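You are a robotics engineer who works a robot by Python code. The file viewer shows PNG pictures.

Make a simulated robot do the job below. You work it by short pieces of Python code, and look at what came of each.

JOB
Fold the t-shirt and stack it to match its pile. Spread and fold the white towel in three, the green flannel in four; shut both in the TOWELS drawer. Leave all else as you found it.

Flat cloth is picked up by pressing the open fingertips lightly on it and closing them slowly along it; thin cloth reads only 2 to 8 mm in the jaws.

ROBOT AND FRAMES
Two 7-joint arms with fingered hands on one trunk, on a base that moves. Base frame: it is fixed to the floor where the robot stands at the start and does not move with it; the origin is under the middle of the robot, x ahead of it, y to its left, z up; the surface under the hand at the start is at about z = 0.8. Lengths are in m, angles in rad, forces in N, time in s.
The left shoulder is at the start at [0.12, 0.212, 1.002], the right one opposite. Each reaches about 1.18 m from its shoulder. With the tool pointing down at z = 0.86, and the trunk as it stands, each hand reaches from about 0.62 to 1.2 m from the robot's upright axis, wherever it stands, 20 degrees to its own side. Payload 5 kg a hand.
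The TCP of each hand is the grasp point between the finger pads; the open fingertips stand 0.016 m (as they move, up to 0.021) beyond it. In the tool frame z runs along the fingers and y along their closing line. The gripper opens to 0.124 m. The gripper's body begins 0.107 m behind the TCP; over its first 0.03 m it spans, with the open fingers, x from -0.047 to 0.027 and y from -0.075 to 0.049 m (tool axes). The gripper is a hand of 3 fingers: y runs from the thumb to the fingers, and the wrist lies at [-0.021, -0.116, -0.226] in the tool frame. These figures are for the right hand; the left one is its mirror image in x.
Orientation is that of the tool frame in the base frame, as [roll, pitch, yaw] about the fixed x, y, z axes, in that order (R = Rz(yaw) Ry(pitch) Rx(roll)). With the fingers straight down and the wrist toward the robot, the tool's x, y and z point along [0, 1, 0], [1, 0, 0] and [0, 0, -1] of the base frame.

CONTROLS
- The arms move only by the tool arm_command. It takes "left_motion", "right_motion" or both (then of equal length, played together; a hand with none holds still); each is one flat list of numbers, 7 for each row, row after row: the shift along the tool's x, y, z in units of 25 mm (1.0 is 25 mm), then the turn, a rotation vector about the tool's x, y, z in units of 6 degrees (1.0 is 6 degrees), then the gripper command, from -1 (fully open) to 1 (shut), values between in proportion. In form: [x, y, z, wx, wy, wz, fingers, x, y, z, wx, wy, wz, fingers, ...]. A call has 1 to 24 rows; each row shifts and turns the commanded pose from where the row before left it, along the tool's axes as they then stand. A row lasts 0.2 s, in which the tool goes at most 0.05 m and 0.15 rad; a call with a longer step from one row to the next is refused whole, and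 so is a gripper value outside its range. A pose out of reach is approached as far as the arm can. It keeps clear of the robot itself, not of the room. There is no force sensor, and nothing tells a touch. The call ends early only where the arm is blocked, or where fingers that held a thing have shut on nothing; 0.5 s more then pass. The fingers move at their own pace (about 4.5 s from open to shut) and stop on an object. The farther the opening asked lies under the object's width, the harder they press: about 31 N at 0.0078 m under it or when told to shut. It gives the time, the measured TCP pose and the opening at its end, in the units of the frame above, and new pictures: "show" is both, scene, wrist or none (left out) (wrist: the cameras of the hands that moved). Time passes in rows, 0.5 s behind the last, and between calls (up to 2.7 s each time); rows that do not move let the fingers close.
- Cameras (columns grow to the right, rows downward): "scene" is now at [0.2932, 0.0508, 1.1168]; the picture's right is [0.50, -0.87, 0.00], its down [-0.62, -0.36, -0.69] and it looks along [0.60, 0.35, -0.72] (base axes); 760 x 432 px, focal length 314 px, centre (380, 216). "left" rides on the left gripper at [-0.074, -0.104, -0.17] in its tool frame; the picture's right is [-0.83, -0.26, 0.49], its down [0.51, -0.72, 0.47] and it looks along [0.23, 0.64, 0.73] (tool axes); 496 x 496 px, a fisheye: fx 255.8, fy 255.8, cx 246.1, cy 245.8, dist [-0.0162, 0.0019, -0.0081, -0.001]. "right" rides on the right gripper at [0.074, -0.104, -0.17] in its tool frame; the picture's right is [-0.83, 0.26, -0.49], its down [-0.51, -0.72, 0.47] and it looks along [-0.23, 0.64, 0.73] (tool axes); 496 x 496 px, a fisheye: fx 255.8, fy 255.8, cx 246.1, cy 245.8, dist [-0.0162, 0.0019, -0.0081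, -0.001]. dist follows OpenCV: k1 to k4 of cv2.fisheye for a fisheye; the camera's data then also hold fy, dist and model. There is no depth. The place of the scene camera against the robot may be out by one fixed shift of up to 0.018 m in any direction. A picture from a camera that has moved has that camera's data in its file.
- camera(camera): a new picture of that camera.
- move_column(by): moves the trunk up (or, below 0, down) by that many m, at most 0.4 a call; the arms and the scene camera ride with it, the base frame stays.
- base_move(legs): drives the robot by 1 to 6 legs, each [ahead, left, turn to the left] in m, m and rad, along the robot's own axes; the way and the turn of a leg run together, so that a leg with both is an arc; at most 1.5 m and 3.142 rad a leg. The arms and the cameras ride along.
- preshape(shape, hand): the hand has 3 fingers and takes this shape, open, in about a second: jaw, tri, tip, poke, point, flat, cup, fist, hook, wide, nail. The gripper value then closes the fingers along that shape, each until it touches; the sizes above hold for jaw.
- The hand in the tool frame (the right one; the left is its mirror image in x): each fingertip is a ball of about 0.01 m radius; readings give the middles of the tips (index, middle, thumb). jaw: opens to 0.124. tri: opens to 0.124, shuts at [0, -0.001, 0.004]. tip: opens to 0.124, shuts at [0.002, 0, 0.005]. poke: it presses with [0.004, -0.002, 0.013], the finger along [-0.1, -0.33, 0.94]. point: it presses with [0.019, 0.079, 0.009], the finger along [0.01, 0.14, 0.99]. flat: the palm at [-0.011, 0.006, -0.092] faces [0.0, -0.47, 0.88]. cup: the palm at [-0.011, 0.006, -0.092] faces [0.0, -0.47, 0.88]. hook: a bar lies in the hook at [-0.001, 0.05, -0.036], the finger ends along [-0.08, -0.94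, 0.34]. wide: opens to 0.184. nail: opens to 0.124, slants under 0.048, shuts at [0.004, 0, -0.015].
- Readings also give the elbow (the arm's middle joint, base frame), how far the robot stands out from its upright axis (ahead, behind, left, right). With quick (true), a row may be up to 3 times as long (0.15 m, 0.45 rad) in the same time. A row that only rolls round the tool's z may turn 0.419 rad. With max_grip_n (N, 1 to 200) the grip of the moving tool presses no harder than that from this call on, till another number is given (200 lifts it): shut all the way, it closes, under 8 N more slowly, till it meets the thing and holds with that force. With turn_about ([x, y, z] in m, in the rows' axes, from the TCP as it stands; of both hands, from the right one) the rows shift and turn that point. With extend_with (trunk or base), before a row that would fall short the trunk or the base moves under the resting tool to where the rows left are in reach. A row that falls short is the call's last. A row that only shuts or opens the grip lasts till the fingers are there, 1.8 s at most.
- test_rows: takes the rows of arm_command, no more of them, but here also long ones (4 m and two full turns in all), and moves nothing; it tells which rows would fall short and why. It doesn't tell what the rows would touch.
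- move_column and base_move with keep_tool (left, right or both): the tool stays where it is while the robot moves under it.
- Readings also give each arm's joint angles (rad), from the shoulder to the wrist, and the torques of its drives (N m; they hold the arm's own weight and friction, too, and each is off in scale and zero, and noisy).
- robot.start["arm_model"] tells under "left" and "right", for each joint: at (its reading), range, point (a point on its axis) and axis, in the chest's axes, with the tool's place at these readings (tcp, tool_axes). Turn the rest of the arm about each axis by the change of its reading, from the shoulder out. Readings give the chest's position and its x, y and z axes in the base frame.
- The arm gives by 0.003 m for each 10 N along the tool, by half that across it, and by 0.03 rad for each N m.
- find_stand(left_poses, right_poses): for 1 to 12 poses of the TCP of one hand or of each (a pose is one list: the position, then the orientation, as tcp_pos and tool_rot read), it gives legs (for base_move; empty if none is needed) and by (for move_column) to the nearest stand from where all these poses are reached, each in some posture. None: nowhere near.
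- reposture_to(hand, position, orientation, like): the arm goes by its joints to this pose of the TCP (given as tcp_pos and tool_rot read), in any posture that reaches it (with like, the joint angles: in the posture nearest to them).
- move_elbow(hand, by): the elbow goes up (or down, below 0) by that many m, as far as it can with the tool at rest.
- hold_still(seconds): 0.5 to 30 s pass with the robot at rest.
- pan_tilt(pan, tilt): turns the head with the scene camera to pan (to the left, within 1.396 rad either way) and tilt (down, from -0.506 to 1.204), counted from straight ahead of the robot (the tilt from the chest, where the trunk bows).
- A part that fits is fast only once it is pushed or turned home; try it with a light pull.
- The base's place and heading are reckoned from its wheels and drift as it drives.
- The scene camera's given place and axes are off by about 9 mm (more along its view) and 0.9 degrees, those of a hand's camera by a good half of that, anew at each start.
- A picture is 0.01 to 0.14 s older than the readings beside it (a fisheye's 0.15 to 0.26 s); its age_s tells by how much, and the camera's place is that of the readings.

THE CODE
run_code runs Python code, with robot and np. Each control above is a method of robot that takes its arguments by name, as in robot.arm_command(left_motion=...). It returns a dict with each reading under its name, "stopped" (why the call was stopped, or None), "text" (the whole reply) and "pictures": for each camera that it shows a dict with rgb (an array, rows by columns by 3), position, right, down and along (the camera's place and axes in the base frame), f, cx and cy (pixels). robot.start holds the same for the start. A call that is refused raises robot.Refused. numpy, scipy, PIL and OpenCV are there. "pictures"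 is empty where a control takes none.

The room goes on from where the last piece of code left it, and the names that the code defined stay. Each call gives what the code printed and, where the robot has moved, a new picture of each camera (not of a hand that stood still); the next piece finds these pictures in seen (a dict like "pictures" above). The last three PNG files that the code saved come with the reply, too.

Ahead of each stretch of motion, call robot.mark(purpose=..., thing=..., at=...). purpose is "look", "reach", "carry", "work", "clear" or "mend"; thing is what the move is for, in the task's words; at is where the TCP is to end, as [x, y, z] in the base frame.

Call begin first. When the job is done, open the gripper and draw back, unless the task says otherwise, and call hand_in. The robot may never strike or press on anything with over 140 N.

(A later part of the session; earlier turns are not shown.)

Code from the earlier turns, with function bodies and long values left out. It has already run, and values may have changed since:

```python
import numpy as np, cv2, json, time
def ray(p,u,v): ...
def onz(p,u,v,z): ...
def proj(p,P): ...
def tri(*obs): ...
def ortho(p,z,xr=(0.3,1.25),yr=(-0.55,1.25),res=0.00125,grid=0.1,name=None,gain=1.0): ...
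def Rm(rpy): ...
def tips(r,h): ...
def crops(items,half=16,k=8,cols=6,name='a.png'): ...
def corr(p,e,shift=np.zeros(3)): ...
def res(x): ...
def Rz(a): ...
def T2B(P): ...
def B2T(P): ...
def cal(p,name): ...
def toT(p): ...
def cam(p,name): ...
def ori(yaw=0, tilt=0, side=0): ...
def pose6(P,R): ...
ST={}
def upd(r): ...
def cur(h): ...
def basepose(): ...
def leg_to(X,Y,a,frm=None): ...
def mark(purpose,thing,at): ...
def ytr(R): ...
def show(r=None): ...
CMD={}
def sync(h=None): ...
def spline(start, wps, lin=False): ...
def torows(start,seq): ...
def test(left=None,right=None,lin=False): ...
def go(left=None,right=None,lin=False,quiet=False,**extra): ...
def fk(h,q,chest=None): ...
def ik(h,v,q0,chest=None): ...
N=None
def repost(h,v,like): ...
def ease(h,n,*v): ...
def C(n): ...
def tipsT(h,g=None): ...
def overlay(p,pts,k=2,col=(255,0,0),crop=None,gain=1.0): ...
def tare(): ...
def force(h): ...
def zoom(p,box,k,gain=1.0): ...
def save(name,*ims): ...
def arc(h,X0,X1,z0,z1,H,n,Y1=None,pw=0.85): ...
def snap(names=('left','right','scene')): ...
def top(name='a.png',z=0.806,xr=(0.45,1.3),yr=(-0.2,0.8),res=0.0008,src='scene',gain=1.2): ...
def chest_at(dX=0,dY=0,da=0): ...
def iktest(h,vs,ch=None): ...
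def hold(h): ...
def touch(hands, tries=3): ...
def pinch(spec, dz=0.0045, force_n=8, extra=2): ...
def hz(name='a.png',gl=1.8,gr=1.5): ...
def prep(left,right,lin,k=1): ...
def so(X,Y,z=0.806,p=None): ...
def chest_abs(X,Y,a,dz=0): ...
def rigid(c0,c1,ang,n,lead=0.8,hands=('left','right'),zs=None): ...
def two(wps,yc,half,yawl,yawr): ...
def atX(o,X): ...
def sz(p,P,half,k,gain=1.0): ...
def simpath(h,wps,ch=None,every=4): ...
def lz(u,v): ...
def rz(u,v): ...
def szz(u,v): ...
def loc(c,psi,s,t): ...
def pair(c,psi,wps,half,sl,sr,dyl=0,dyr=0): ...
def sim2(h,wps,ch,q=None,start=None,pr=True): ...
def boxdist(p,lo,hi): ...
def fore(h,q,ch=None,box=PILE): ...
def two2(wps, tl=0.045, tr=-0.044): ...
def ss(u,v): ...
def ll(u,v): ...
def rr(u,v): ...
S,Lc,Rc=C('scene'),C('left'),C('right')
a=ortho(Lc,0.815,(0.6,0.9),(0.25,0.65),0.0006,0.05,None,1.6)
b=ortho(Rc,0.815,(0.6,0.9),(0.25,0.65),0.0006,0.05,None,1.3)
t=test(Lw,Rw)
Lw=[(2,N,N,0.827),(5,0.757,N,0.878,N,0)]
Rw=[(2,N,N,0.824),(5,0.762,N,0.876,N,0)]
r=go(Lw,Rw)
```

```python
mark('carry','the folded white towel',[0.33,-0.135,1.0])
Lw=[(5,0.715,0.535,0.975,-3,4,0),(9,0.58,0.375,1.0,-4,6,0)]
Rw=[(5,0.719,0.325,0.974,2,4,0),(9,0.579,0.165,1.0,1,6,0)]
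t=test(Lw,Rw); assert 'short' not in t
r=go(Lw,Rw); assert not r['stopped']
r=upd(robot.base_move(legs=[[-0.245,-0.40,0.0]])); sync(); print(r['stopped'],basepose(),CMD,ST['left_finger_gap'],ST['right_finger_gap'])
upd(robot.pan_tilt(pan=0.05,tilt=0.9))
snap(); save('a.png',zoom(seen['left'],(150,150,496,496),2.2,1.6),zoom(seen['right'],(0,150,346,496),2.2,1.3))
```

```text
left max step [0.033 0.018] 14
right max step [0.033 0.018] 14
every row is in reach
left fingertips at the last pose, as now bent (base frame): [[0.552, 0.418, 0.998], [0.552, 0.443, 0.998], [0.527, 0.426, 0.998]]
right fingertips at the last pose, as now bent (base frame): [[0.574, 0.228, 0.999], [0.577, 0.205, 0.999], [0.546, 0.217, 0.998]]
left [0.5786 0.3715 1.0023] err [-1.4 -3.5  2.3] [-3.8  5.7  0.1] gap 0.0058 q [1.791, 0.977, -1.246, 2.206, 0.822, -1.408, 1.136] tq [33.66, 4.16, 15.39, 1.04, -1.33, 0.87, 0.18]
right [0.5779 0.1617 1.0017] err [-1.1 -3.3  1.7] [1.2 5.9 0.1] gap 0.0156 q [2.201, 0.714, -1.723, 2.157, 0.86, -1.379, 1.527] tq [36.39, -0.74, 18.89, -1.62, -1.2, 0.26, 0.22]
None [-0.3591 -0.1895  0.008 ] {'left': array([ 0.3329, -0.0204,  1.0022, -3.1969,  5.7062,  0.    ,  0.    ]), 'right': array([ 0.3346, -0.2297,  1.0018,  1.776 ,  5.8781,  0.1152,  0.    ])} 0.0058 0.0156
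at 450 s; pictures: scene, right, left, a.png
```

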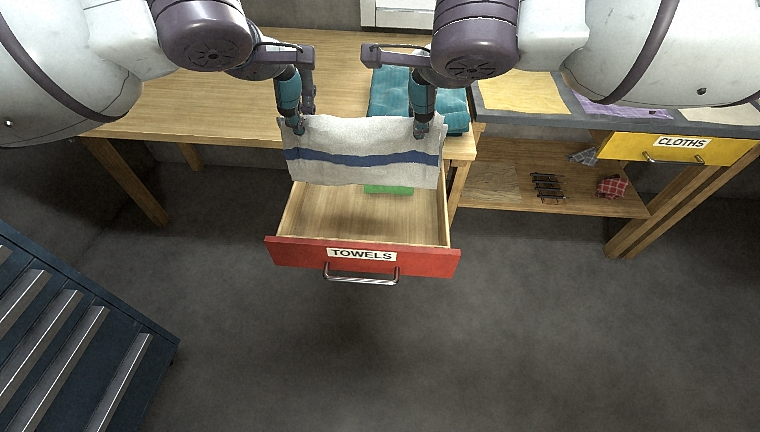

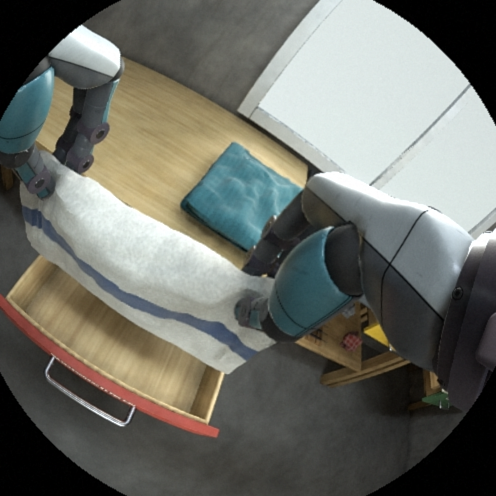

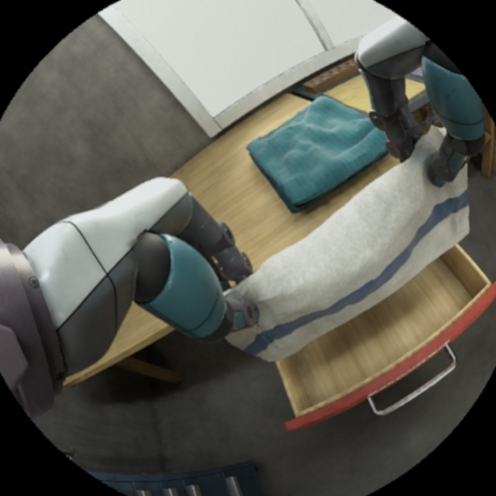

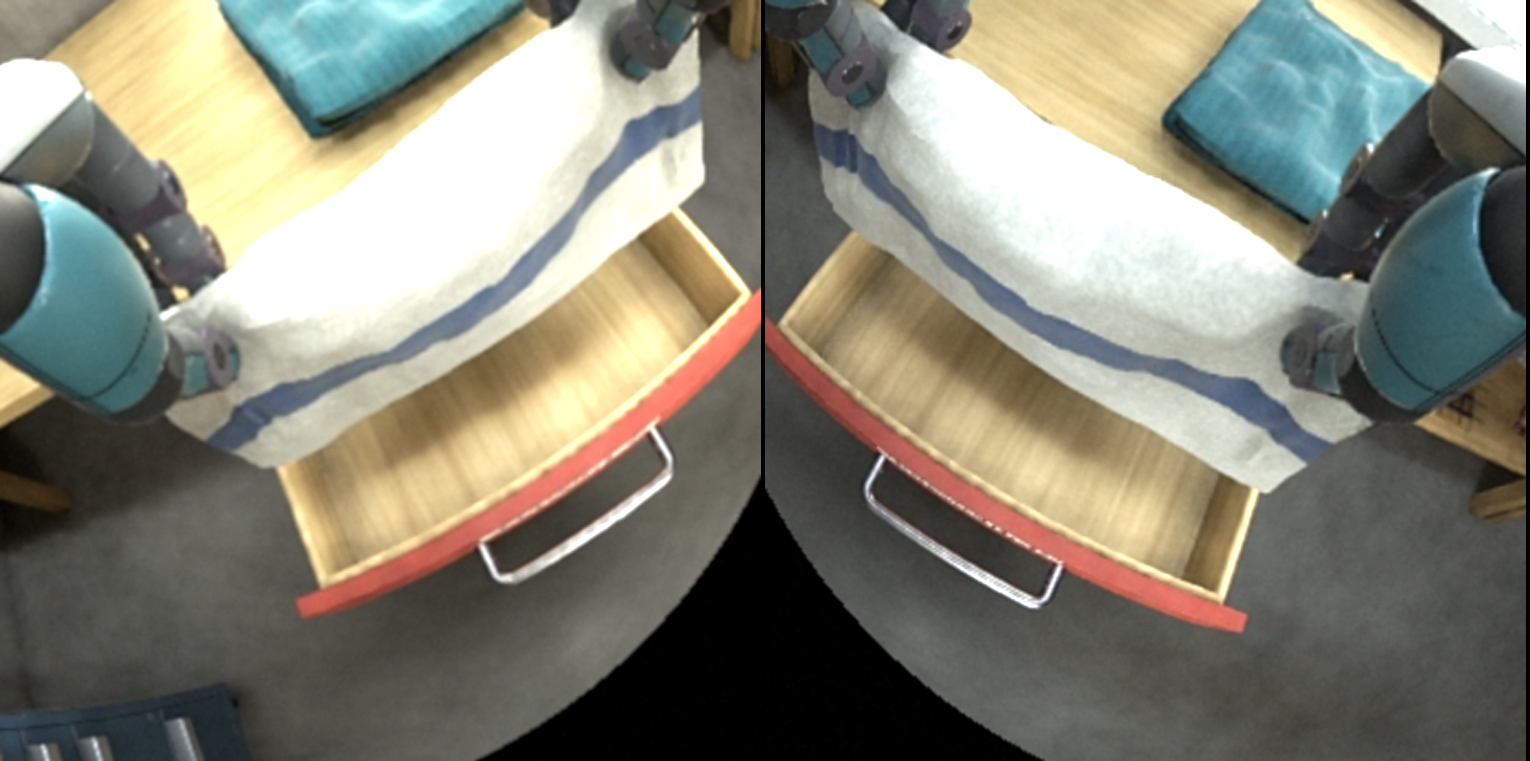

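```python
S,Lc,Rc=C('scene'),C('left'),C('right')
def ll(u,v): return (Lc,150+u/2.2,150+v/2.2)
def rr(u,v): return (Rc,(u-765)/2.2,150+v/2.2)
print('inner front L',tri(ll(331,573),rr(792,322)))
print('inner front R',tri(ll(738,290),rr(1216,592)))
print('handle feet',tri(ll(481,543),rr(882,456)),tri(ll(655,426),rr(1059,564)))
print('towel BL',tri(ll(268,466),rr(842,222),(S,292,180)))
print('towel BR',tri(ll(703,185),rr(1267,492),(S,437,189)))
print('flannel near edge',onz(S,365,193,0.68),onz(S,412,195,0.68))
print('table edge',onz(S,200,141,0.801),onz(S,474,154,0.801))
save('a.png',zoom(S,(250,90,480,300),5,1.2))
```

```text
inner front L (array([0.2636, 0.056 , 0.7405]), [0.0007, 0.0007])
inner front R (array([ 0.259 , -0.3229,  0.7444]), [0.0043, 0.0043])
handle feet (array([ 0.233 , -0.0491,  0.68  ]), [0.0021, 0.0021]) (array([ 0.2304, -0.2125,  0.7028]), [0.0013, 0.0013])
towel BL (array([0.3191, 0.0167, 0.8671]), [0.0077, 0.0093, 0.0028])
towel BR (array([ 0.3035, -0.2763,  0.8849]), [0.0022, 0.0023, 0.0008])
flannel near edge [ 0.4708 -0.1158  0.68  ] [ 0.4738 -0.2476  0.68  ]
table edge [0.5084 0.3179 0.801 ] [ 0.5182 -0.3953  0.801 ]
at 450 s; pictures: a.png
```

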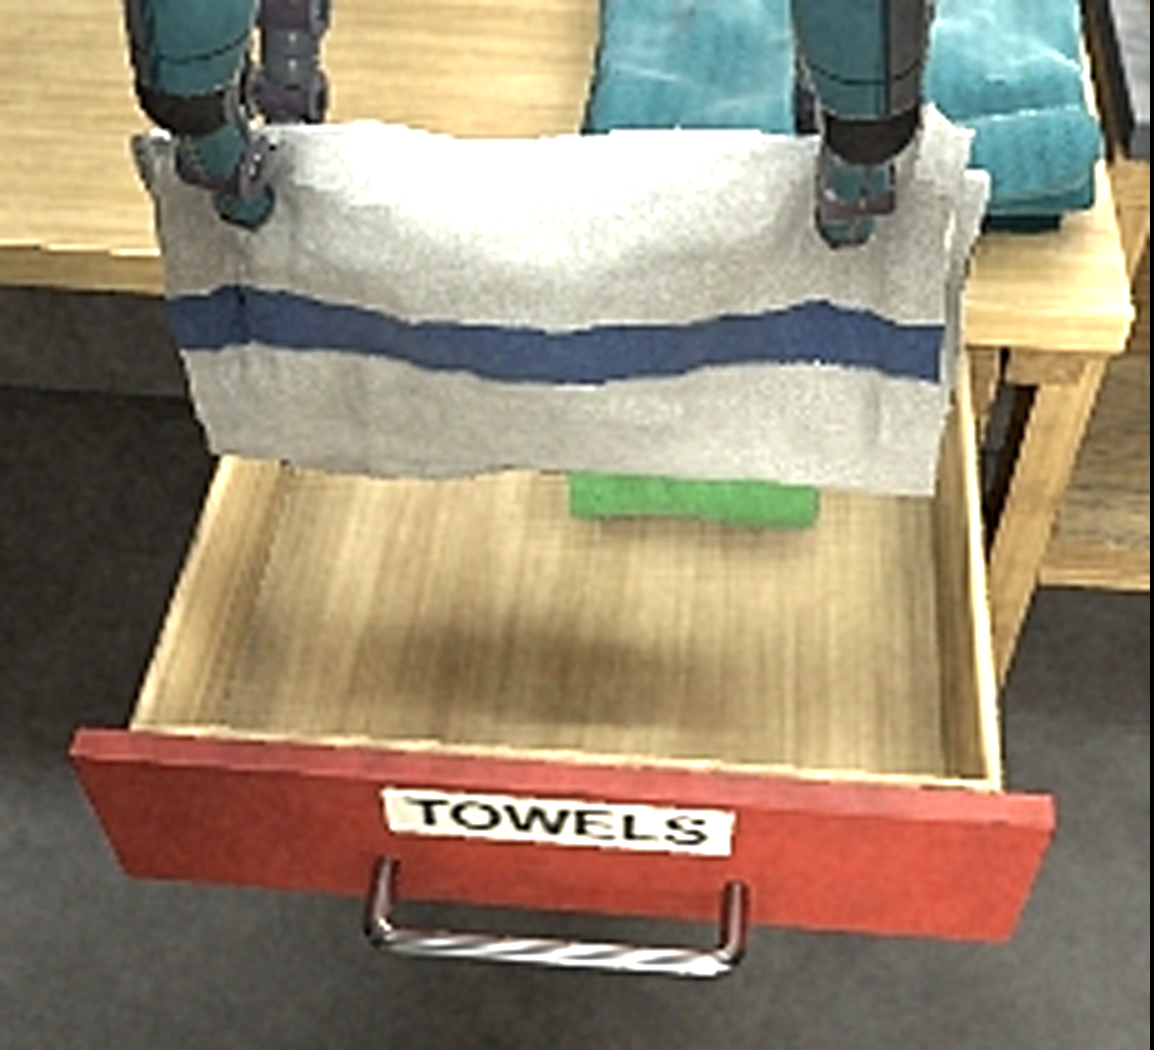

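```python
mark('carry','the folded white towel',[0.412,-0.128,0.712])
wp=[(7,0.297,0.84,6),(3,0.33,0.803,3),(4,0.378,0.755,-2),(4,0.413,0.714,-8)]
Lw=[(w[0],w[1]-0.002,-0.023,w[2],-4,w[3],0) for w in wp]; Rw=[(w[0],w[1],-0.234,w[2]-0.002,1,w[3],0) for w in wp]
t=test(Lw,Rw); assert 'short' not in t
r=go(Lw,Rw)
snap(); save('a.png',zoom(seen['left'],(150,100,496,496),2.2,1.6),zoom(seen['right'],(0,100,346,496),2.2,1.3))
save('b.png',sz(C('scene'),[0.37,-0.13,0.69],100,5,1.2))
```

```text
left max step [0.033 0.028] 18
right max step [0.033 0.028] 18
every row is in reach
left fingertips at the last pose, as now bent (base frame): [[0.422, 0.009, 0.707], [0.423, 0.034, 0.707], [0.398, 0.017, 0.712]]
right fingertips at the last pose, as now bent (base frame): [[0.448, -0.183, 0.705], [0.45, -0.206, 0.705], [0.419, -0.193, 0.712]]
left [ 0.4125 -0.0215  0.7129] err [ 1.5  1.5 -1.1] [-4.  -7.9  0.1] gap 0.0056 q [1.567, 0.764, -1.433, 1.679, 0.759, -1.084, 0.988] tq [39.17, 6.1, 16.0, 4.9, -0.76, 0.84, 0.24]
right [ 0.4134 -0.2333  0.7113] err [ 0.4  0.7 -0.7] [ 1.  -7.8 -0.1] gap 0.0156 q [1.885, 0.538, -1.883, 1.637, 0.819, -1.03, 1.407] tq [42.57, 1.91, 18.43, 1.02, -0.77, 0.19, 0.21]
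box (267, 119, 467, 319) k 5
at 455 s; pictures: scene, right, left, a.png, b.png
```

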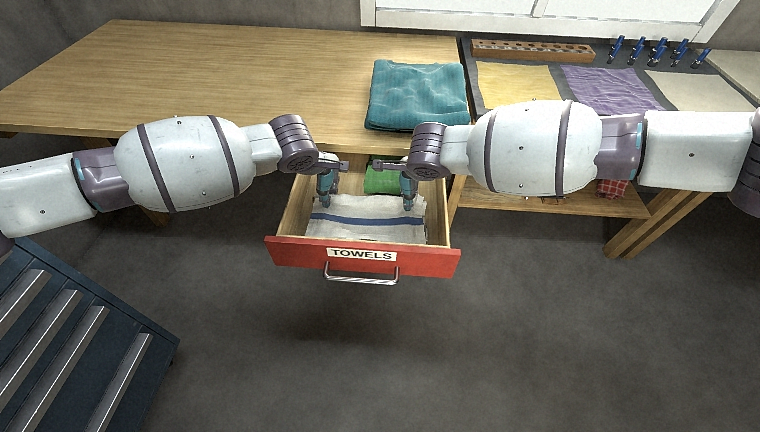

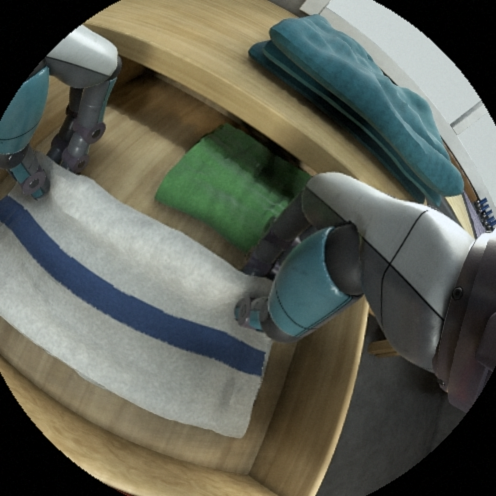

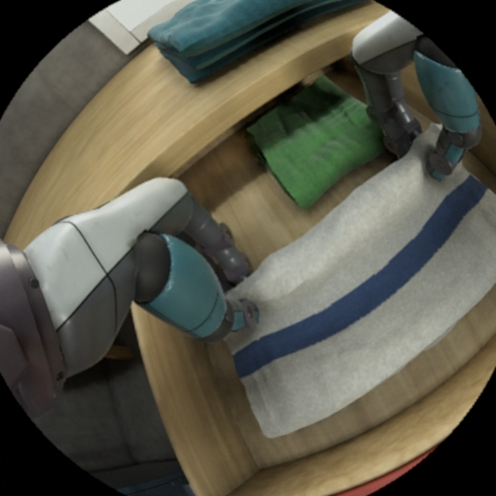

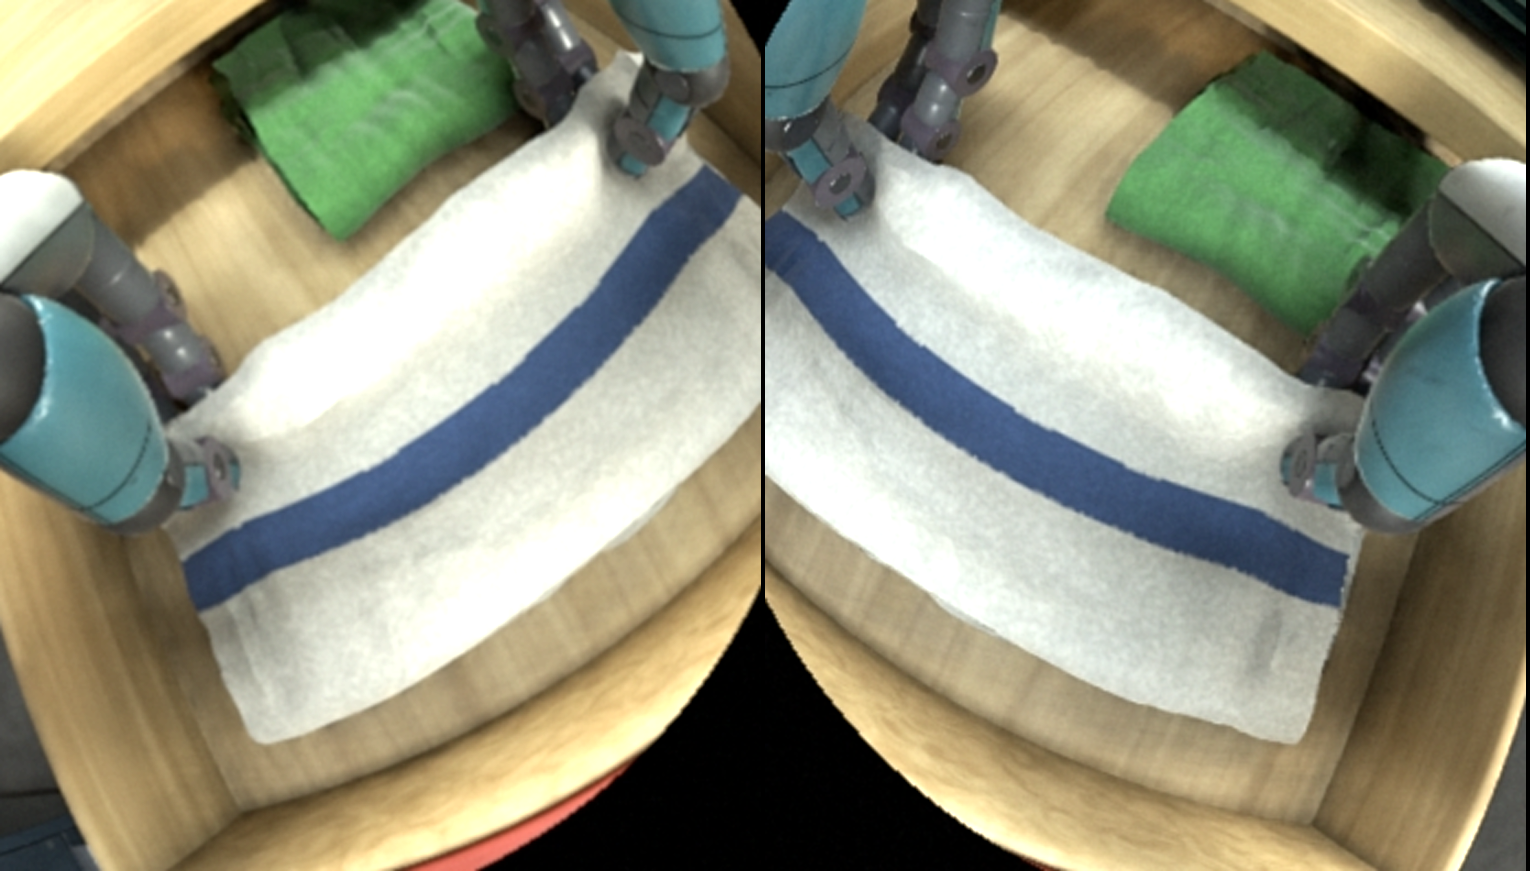

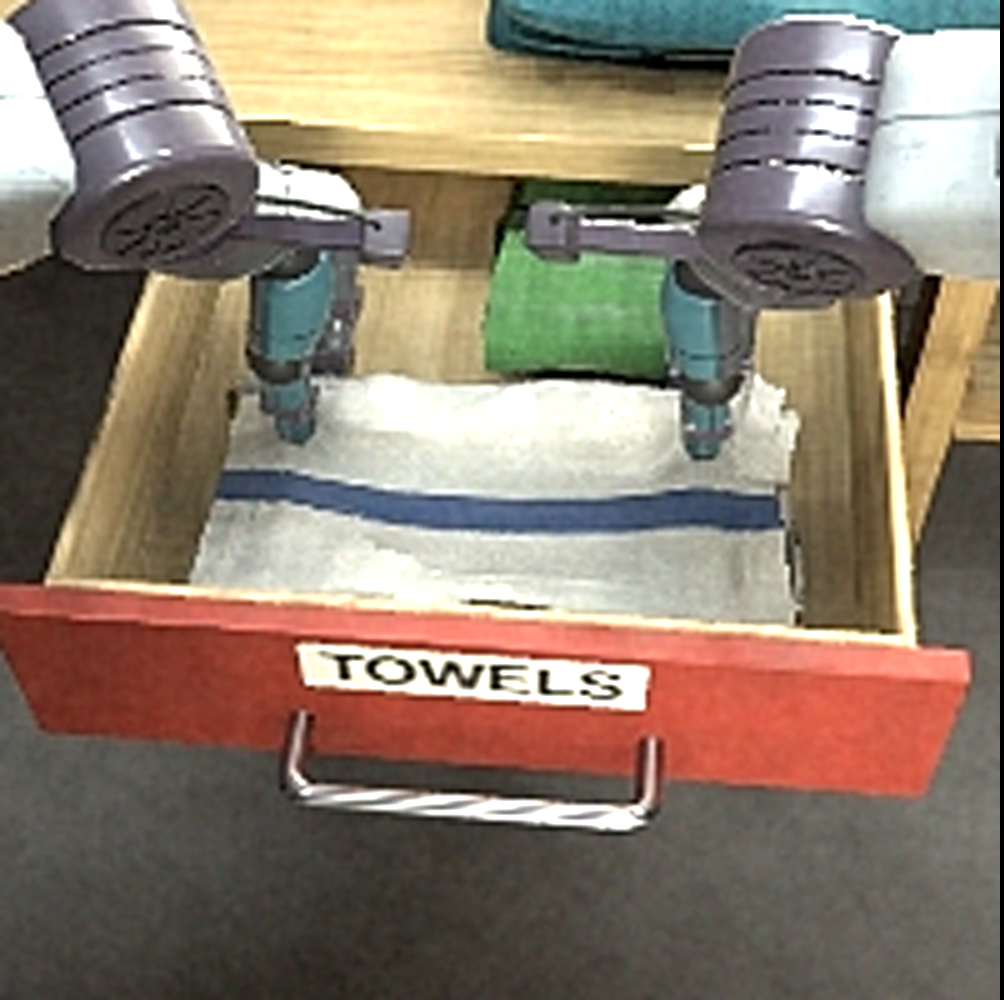

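```python
print(CMD, cur('left'), cur('right'), basepose())
snap()
save('a.png', C('scene')['rgb'])
save('b.png', C('left')['rgb'], C('right')['rgb'])
```

```text
{'left': array([ 0.411, -0.023,  0.714, -4.   , -8.   ,  0.   ,  0.   ]), 'right': array([ 0.413, -0.234,  0.712,  1.   , -8.   ,  0.   ,  0.   ])} (array([ 0.4125, -0.0215,  0.7129]), array([[ 0.0697,  0.9882, -0.1367],
       [ 0.9976, -0.0688,  0.0115],
       [ 0.002 , -0.1372, -0.9905]])) (array([ 0.4134, -0.2333,  0.7113]), array([[-0.0172,  0.9907, -0.1351],
       [ 0.9999,  0.0169, -0.0033],
       [-0.001 , -0.1352, -0.9908]])) [-0.3591 -0.1896  0.008 ]
at 455 s; pictures: a.png, b.png
```

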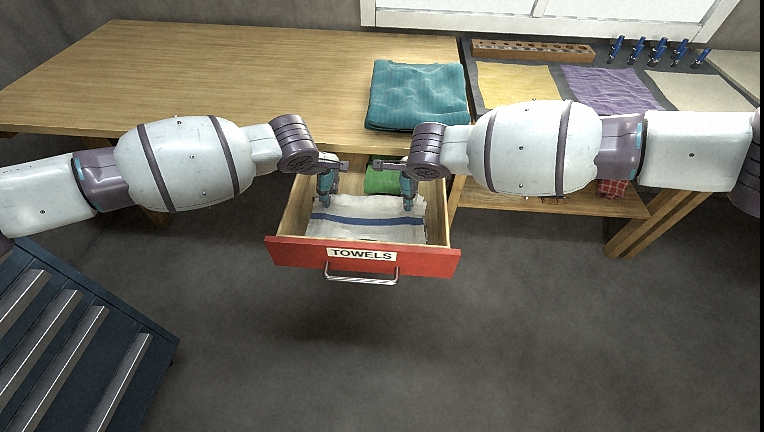

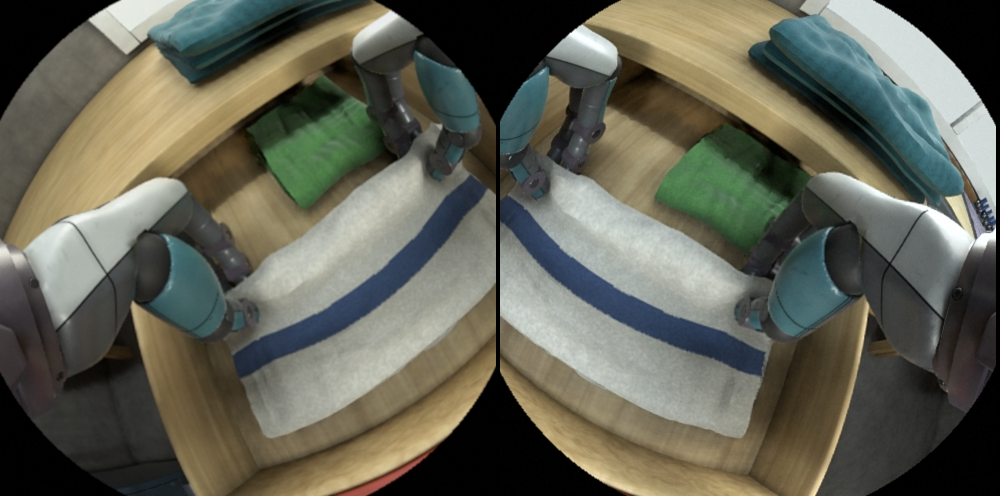

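```python
mark('clear','white towel',[0.40,-0.023,0.80])
L=[(3,0.414,-0.023,0.706,-4,-8,0,0.0),(5,0.427,-0.023,0.705,-4,-8,0,0.042),(2,0.427,-0.023,0.707,-4,-8,0,0.042),(4,0.424,-0.023,0.745,-4,-6,0,0.042),(4,0.40,-0.023,0.80,-2,0,0,0.042)]
R=[(3,0.416,-0.234,0.705,1,-8,0,0.0),(5,0.428,-0.234,0.705,1,-8,0,0.046),(2,0.428,-0.234,0.707,1,-8,0,0.046),(4,0.425,-0.234,0.745,1,-6,0,0.046),(4,0.40,-0.236,0.80,1,0,0,0.046)]
t=test(L,R)
if 'short' not in t:
    go(L,R)
    snap()
    save('a.png', zoom(C('scene'),(250,130,480,300),4))
    save('b.png', C('left')['rgb'], C('right')['rgb'])
```

```text
left max step [0.018 0.036] 18
right max step [0.018 0.034] 18
every row is in reach
left fingertips at the last pose, as now bent (base frame): [[0.412, 0.008, 0.795], [0.411, 0.033, 0.794], [0.387, 0.016, 0.796]]
right fingertips at the last pose, as now bent (base frame): [[0.435, -0.186, 0.796], [0.438, -0.209, 0.796], [0.407, -0.197, 0.798]]
left [ 0.4007 -0.0218  0.7996] err [ 0.7  1.2 -0.4] [-2.   0.  -0.2] gap 0.0418 q [1.611, 0.85, -1.395, 1.883, 0.654, -1.162, 1.122] tq [37.25, 6.63, 16.21, 5.15, -1.01, 0.65, 0.32]
right [ 0.3998 -0.236   0.7999] err [-0.2 -0.  -0.1] [ 0.9 -0.1 -0.2] gap 0.043 q [1.981, 0.614, -1.869, 1.845, 0.712, -1.138, 1.518] tq [40.63, 1.04, 18.88, 1.34, -0.89, 0.36, 0.22]
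at 460 s; pictures: scene, right, left, a.png, b.png
```

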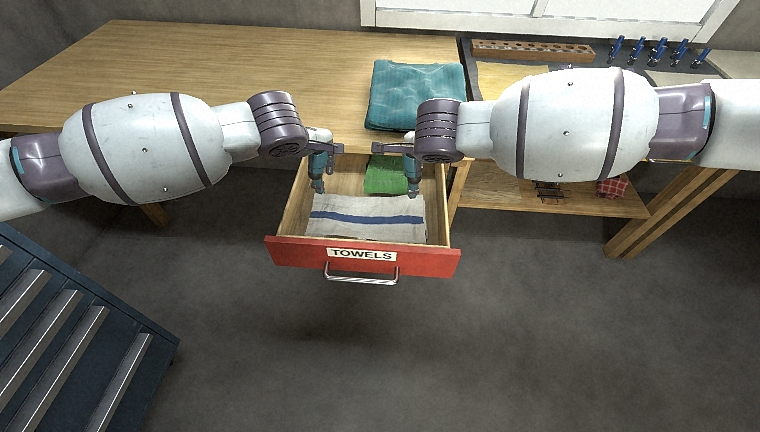

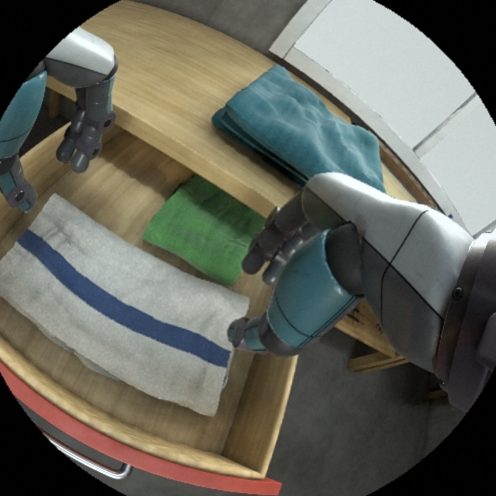

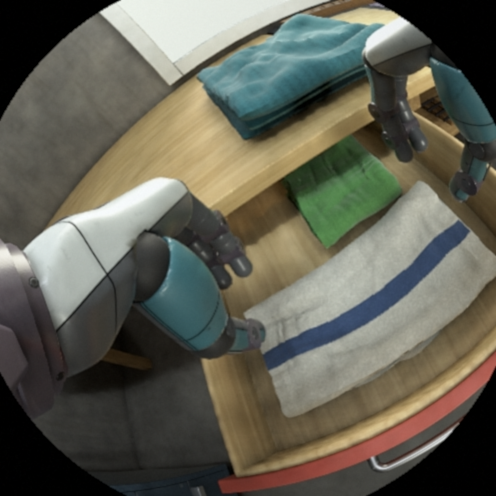

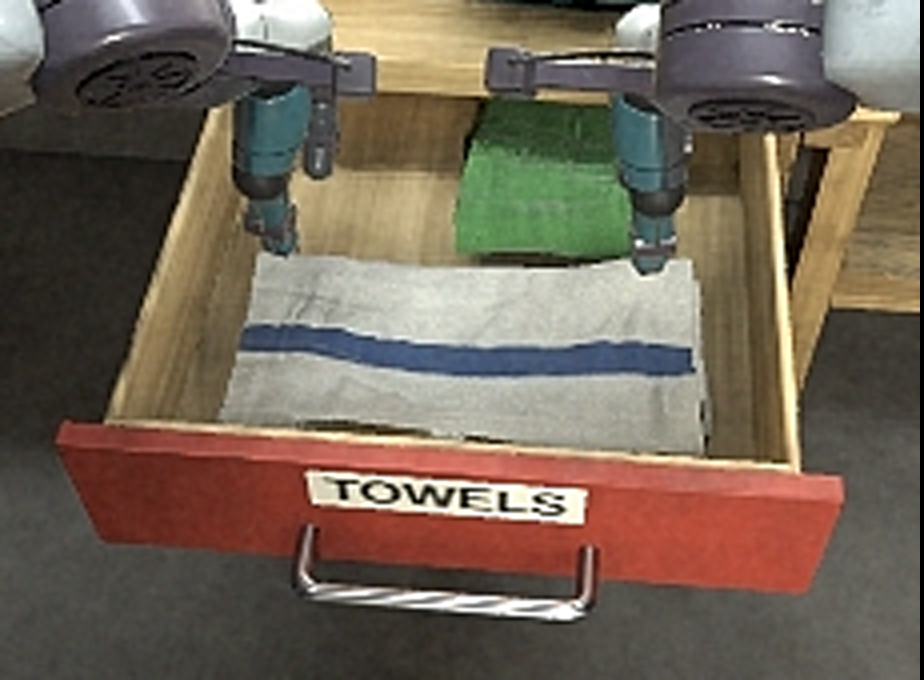

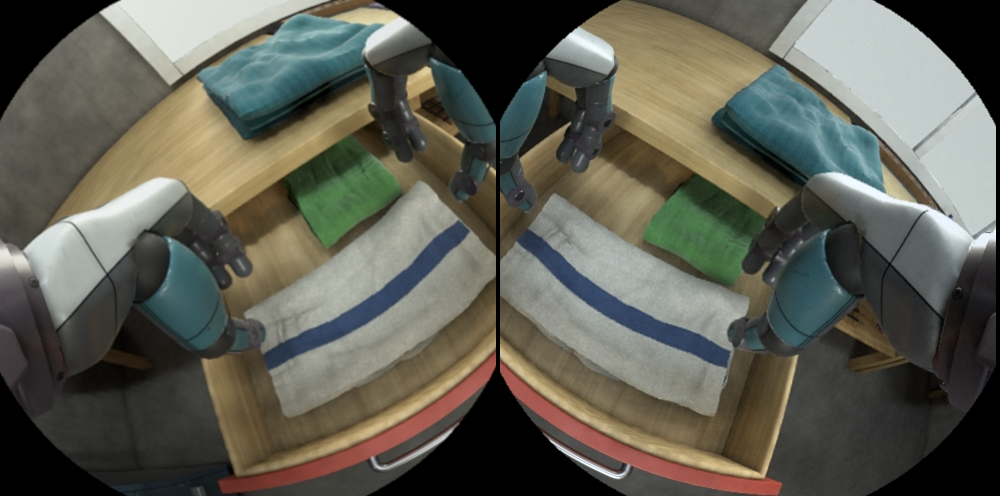

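```python
l,r,s=C('left'),C('right'),C('scene')
ims=[]
for c in (l,r):
    ims.append(ortho(c,0.69,xr=(0.15,0.65),yr=(-0.38,0.1),res=0.0008,grid=0.05,name='t.png',gain=1.3))
print(type(ims[0]))
ortho(l,0.69,xr=(0.15,0.65),yr=(-0.38,0.1),res=0.0007,grid=0.05,name='a.png',gain=1.3)
ortho(r,0.69,xr=(0.15,0.65),yr=(-0.38,0.1),res=0.0007,grid=0.05,name='b.png',gain=1.3)
save('c.png',zoom(l,(220,130,496,496),2.5,1.2),zoom(r,(0,130,276,496),2.5,1.2))
```

```text
<class 'numpy.ndarray'>
at 460 s; pictures: a.png, b.png, c.png
```

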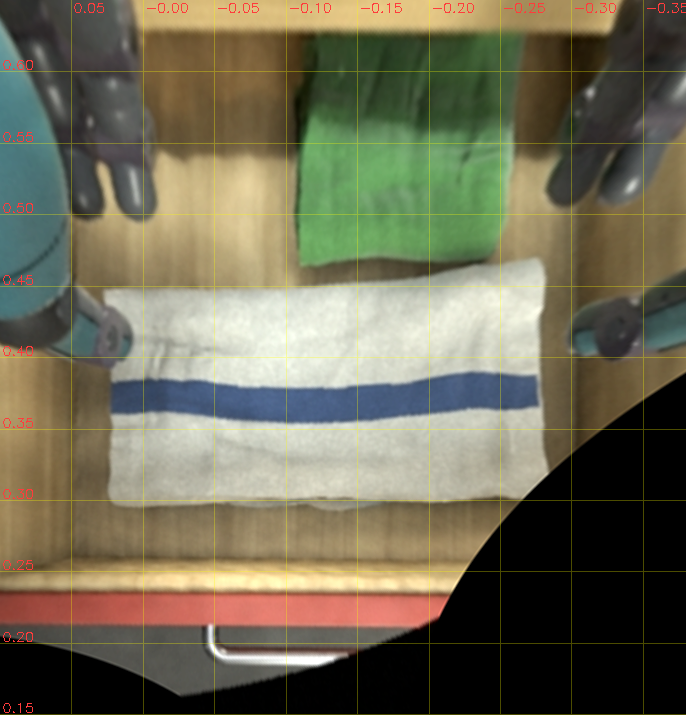

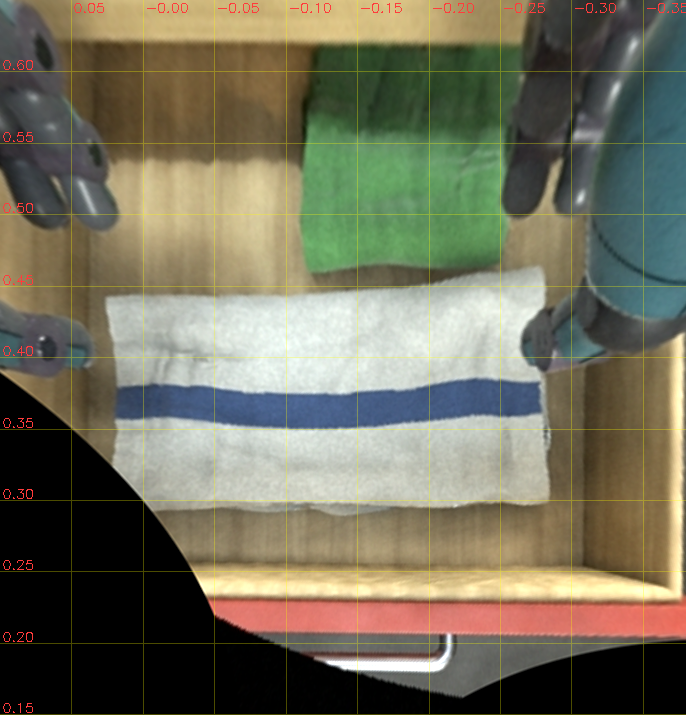

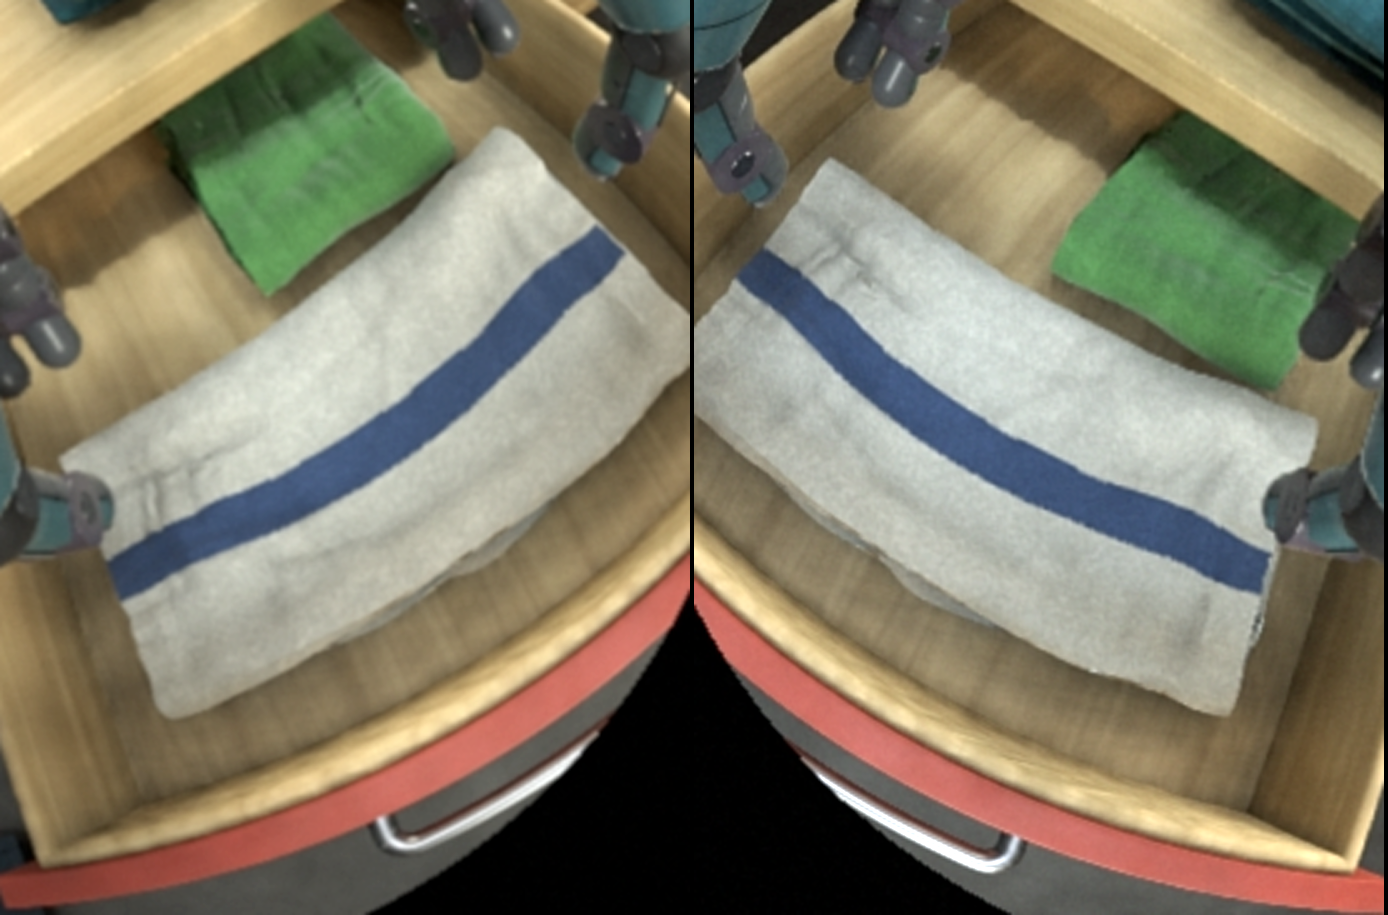

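```python
# handle corners
print('left corner',tri((l,220+398/2.5,130+843/2.5),(s,250+305/4,130+588/4)))
print('right corner',tri((r,(1000-694)/2.5,130+863/2.5),(s,250+585/4,130+610/4)))
for c,uv in ((l,(220+500/2.5,130+802/2.5)),(r,((900-694)/2.5,130+825/2.5)),(s,(250+445/4,130+601/4))):
    print([onz(c,*uv,z).round(4) for z in (0.685,0.69,0.695)])
L=[(6,0.27,-0.06,0.815,-1,33,0,0.04),(5,0.175,-0.11,0.785,-1,52,0,0.036),(5,0.155,-0.13,0.718,-1,53,0,0.036)]
R=[(6,0.35,-0.33,0.86,0,10,0,0.06),(5,0.30,-0.42,0.89,0,22,0,0.08),(5,0.28,-0.46,0.90,0,28,0,0.10)]
t=test(L,R)
```

```text
left corner (array([ 0.197 , -0.0529,  0.6946]), [0.002, 0.002])
right corner (array([ 0.1924, -0.2107,  0.6993]), [0.0004, 0.0004])
[array([ 0.1874, -0.095 ,  0.685 ]), array([ 0.1892, -0.0949,  0.69  ]), array([ 0.191 , -0.0949,  0.695 ])]
[array([ 0.1833, -0.1682,  0.685 ]), array([ 0.1852, -0.1681,  0.69  ]), array([ 0.1871, -0.168 ,  0.695 ])]
[array([ 0.1995, -0.1328,  0.685 ]), array([ 0.197 , -0.1332,  0.69  ]), array([ 0.1945, -0.1335,  0.695 ])]
left max step [0.026 0.11 ] 16
right max step [0.024 0.047] 16
every row is in reach
left fingertips at the last pose, as now bent (base frame): [[0.191, -0.121, 0.739], [0.188, -0.096, 0.738], [0.151, -0.115, 0.69]]
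right fingertips at the last pose, as now bent (base frame): [[0.353, -0.42, 0.91], [0.356, -0.443, 0.911], [0.296, -0.433, 0.881]]
at 460 s; pictures: scene
```

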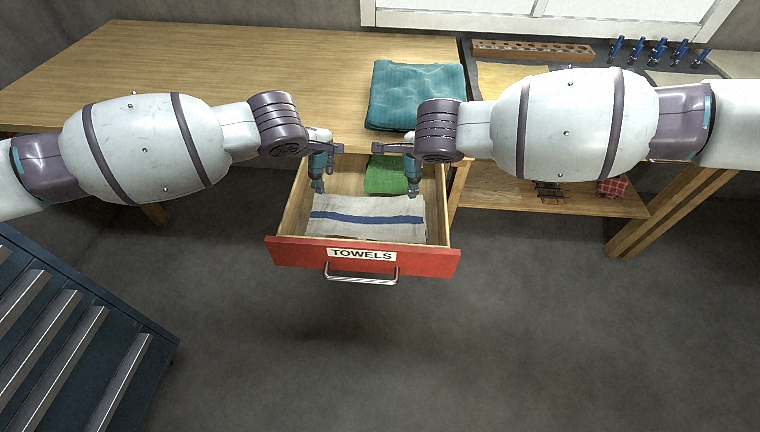

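```python
L=[(6,0.27,-0.06,0.815,-1,33,0,0.04),(5,0.178,-0.11,0.785,-1,52,0,0.038),(5,0.163,-0.131,0.718,-1,53,0,0.036),(4,0.190,-0.131,0.691,-1,53,0,0.036)]
R=[(6,0.35,-0.33,0.86,0,10,0,0.06),(5,0.31,-0.41,0.885,0,20,0,0.085),(5,0.29,-0.45,0.90,0,26,0,0.11),(4,0.285,-0.46,0.90,0,28,0,0.124)]
sim2('left',L,None); sim2('right',R,None)
t=test(L,R)
if 'short' not in t:
    mark('reach','TOWELS drawer',[0.190,-0.131,0.691])
    go(L,R)
    snap()
    save('a.png', zoom(C('scene'),(250,180,480,350),4), zoom(C('left'),(120,120,420,420),2.2,1.3))
```

```text
l [ 0.27 -0.06  0.82 -1.   33.    0.  ] [ 1.29  0.94 -1.47  2.32 -0.36 -1.34  1.58] m 0.2 elb [-0.06  0.39  1.  ] wr [ 0.05 -0.03  0.94] cam [ 0.09 -0.13  0.9 ]
l [ 0.18 -0.11  0.78 -1.   52.    0.  ] [ 1.07  0.82 -1.64  2.28 -1.04 -1.53  1.7 ] m 0.24 elb [-0.1   0.35  0.92] wr [-0.07 -0.08  0.83] cam [-0.02 -0.18  0.81]
l [ 0.16 -0.13  0.72 -1.   53.    0.  ] [ 1.01  0.74 -1.68  2.12 -1.14 -1.54  1.78] m 0.39 elb [-0.11  0.32  0.89] wr [-0.09 -0.11  0.76] cam [-0.04 -0.2   0.74]
l [ 0.19 -0.13  0.69 -1.   53.    0.  ] [ 1.02  0.72 -1.67  2.03 -1.12 -1.5   1.84] m 0.48 elb [-0.1   0.31  0.88] wr [-0.06 -0.11  0.73] cam [-0.01 -0.2   0.71]
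worst 0.0
r [ 0.35 -0.33  0.86  0.   10.    0.  ] [ 2.02  0.89 -1.88  2.14  0.48 -1.19  1.6 ] m 0.37 elb [ 0.05 -0.75  1.19] wr [ 0.2  -0.35  1.06] cam [ 0.22 -0.26  1.01]
r [ 0.31 -0.41  0.88  0.   20.    0.  ] [ 2.    1.13 -1.92  2.32  0.21 -1.15  1.64] m 0.2 elb [-0.04 -0.82  1.19] wr [ 0.12 -0.43  1.06] cam [ 0.15 -0.34  1.01]
r [ 0.29 -0.45  0.9   0.   26.    0.  ] [ 1.98  1.27 -1.93  2.38  0.03 -1.1   1.66] m 0.13 elb [-0.1  -0.85  1.19] wr [ 0.09 -0.47  1.05] cam [ 0.12 -0.38  1.01]
r [ 0.29 -0.46  0.9   0.   28.    0.  ] [ 1.96  1.3  -1.94  2.39 -0.04 -1.09  1.69] m 0.12 elb [-0.12 -0.85  1.19] wr [ 0.08 -0.48  1.04] cam [ 0.11 -0.39  1.  ]
worst 0.0
left max step [0.026 0.11 ] 20
right max step [0.022 0.038] 20
every row is in reach
left fingertips at the last pose, as now bent (base frame): [[0.226, -0.119, 0.712], [0.223, -0.094, 0.711], [0.185, -0.113, 0.663]]
right fingertips at the last pose, as now bent (base frame): [[0.358, -0.419, 0.91], [0.361, -0.443, 0.911], [0.301, -0.433, 0.881]]
left [ 0.1903 -0.1299  0.6909] err [ 0.3  1.1 -0.1] [-1.  52.9  0.2] gap 0.0372 q [1.021, 0.719, -1.674, 2.03, -1.121, -1.504, 1.84] tq [18.95, 7.93, 7.86, 12.66, -1.86, -0.38, 0.32]
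right [ 0.2848 -0.4587  0.8996] err [-0.2  1.3 -0.4] [ 0.  27.7  0.1] gap 0.119 q [1.939, 1.299, -1.918, 2.393, -0.03, -1.087, 1.681] tq [22.22, 4.86, 15.86, 4.65, -1.32, -0.02, 0.26]
at 464 s; pictures: scene, right, left, a.png
```

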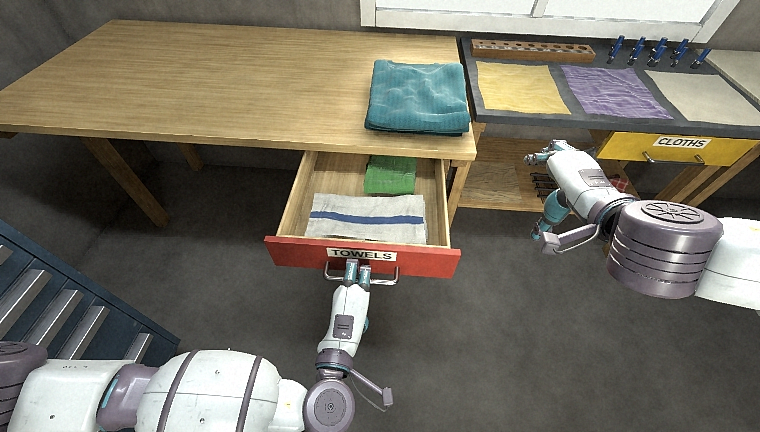

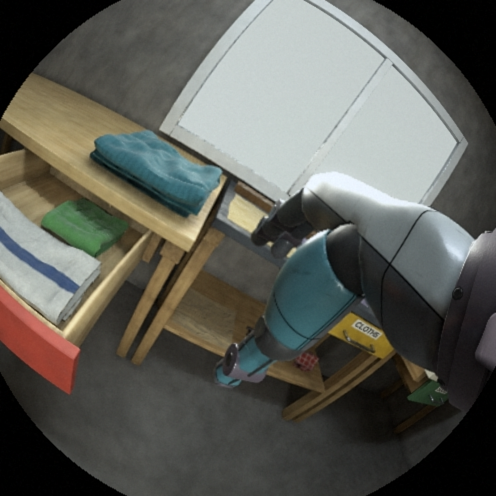

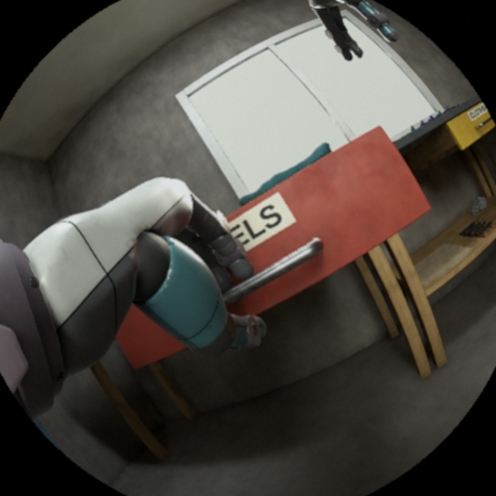

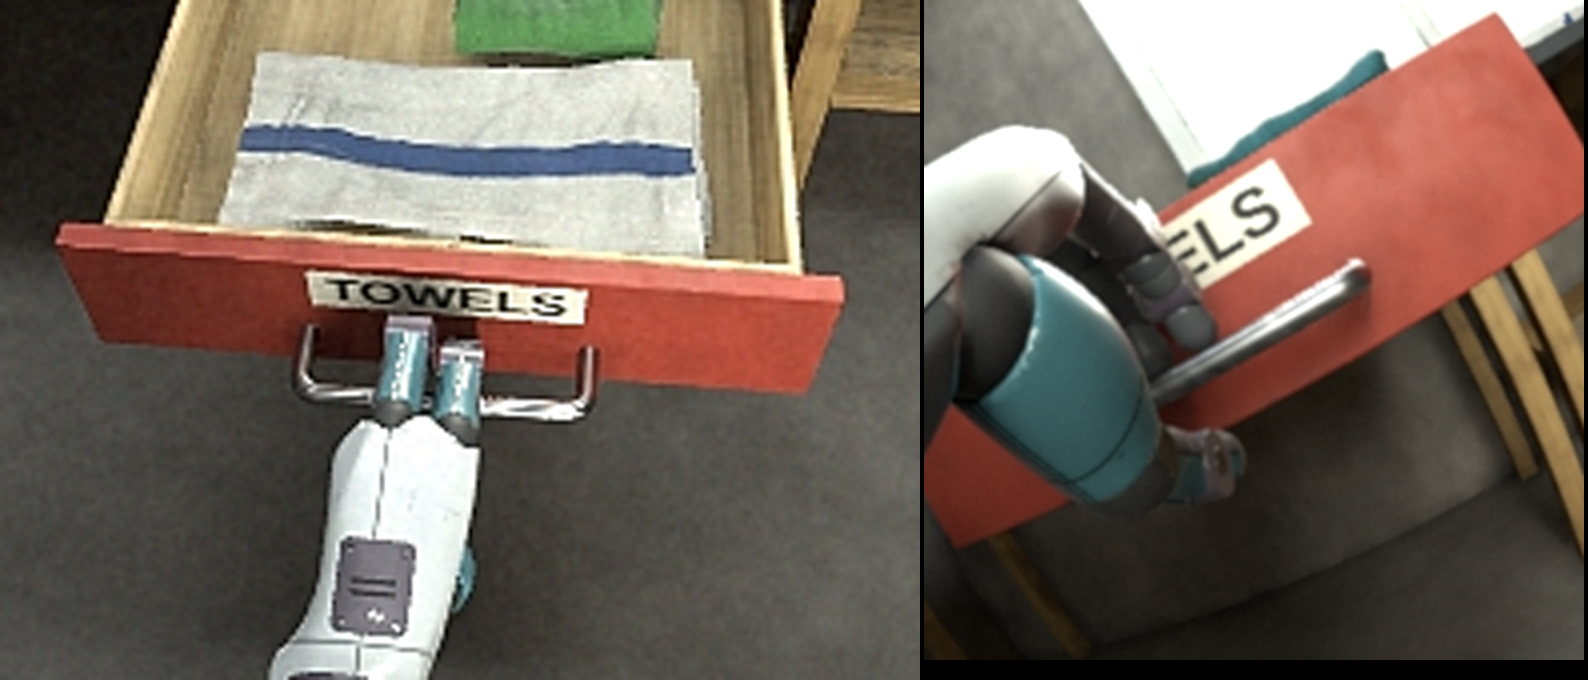

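```python
l2=C('left'); im=zoom(l2,(190,210,340,360),5,1.4).copy()
for P,col in (([0.192,-0.15,0.692],(0,255,0)),([0.192,-0.18,0.692],(0,255,0)),([0.192,-0.205,0.692],(0,255,0)),(cur('left')[0],(255,255,0))):
    u,v=proj(l2,np.array(P)); cv2.circle(im,(int((u-190+.5)*5),int((v-210+.5)*5)),4,col,-1)
save('a.png',im,zoom(C('right'),(0,170,160,340),4.4,1.3))
print(tri((l2,315,246),(r,(1000-694)/2.5,130+863/2.5)), atX((l2,262,278),0.192), atX((l2,290,262),0.192))
print(tipsT('left'))
```

```text
(array([ 0.1918, -0.2077,  0.6972]), [0.0029, 0.0029]) [ 0.192 -0.154  0.697] [ 0.192 -0.181  0.696]
[[ 0.2108 -0.1393  0.7107]
 [ 0.211  -0.1154  0.7101]
 [ 0.1752 -0.1298  0.6659]]
at 464 s; pictures: a.png
```

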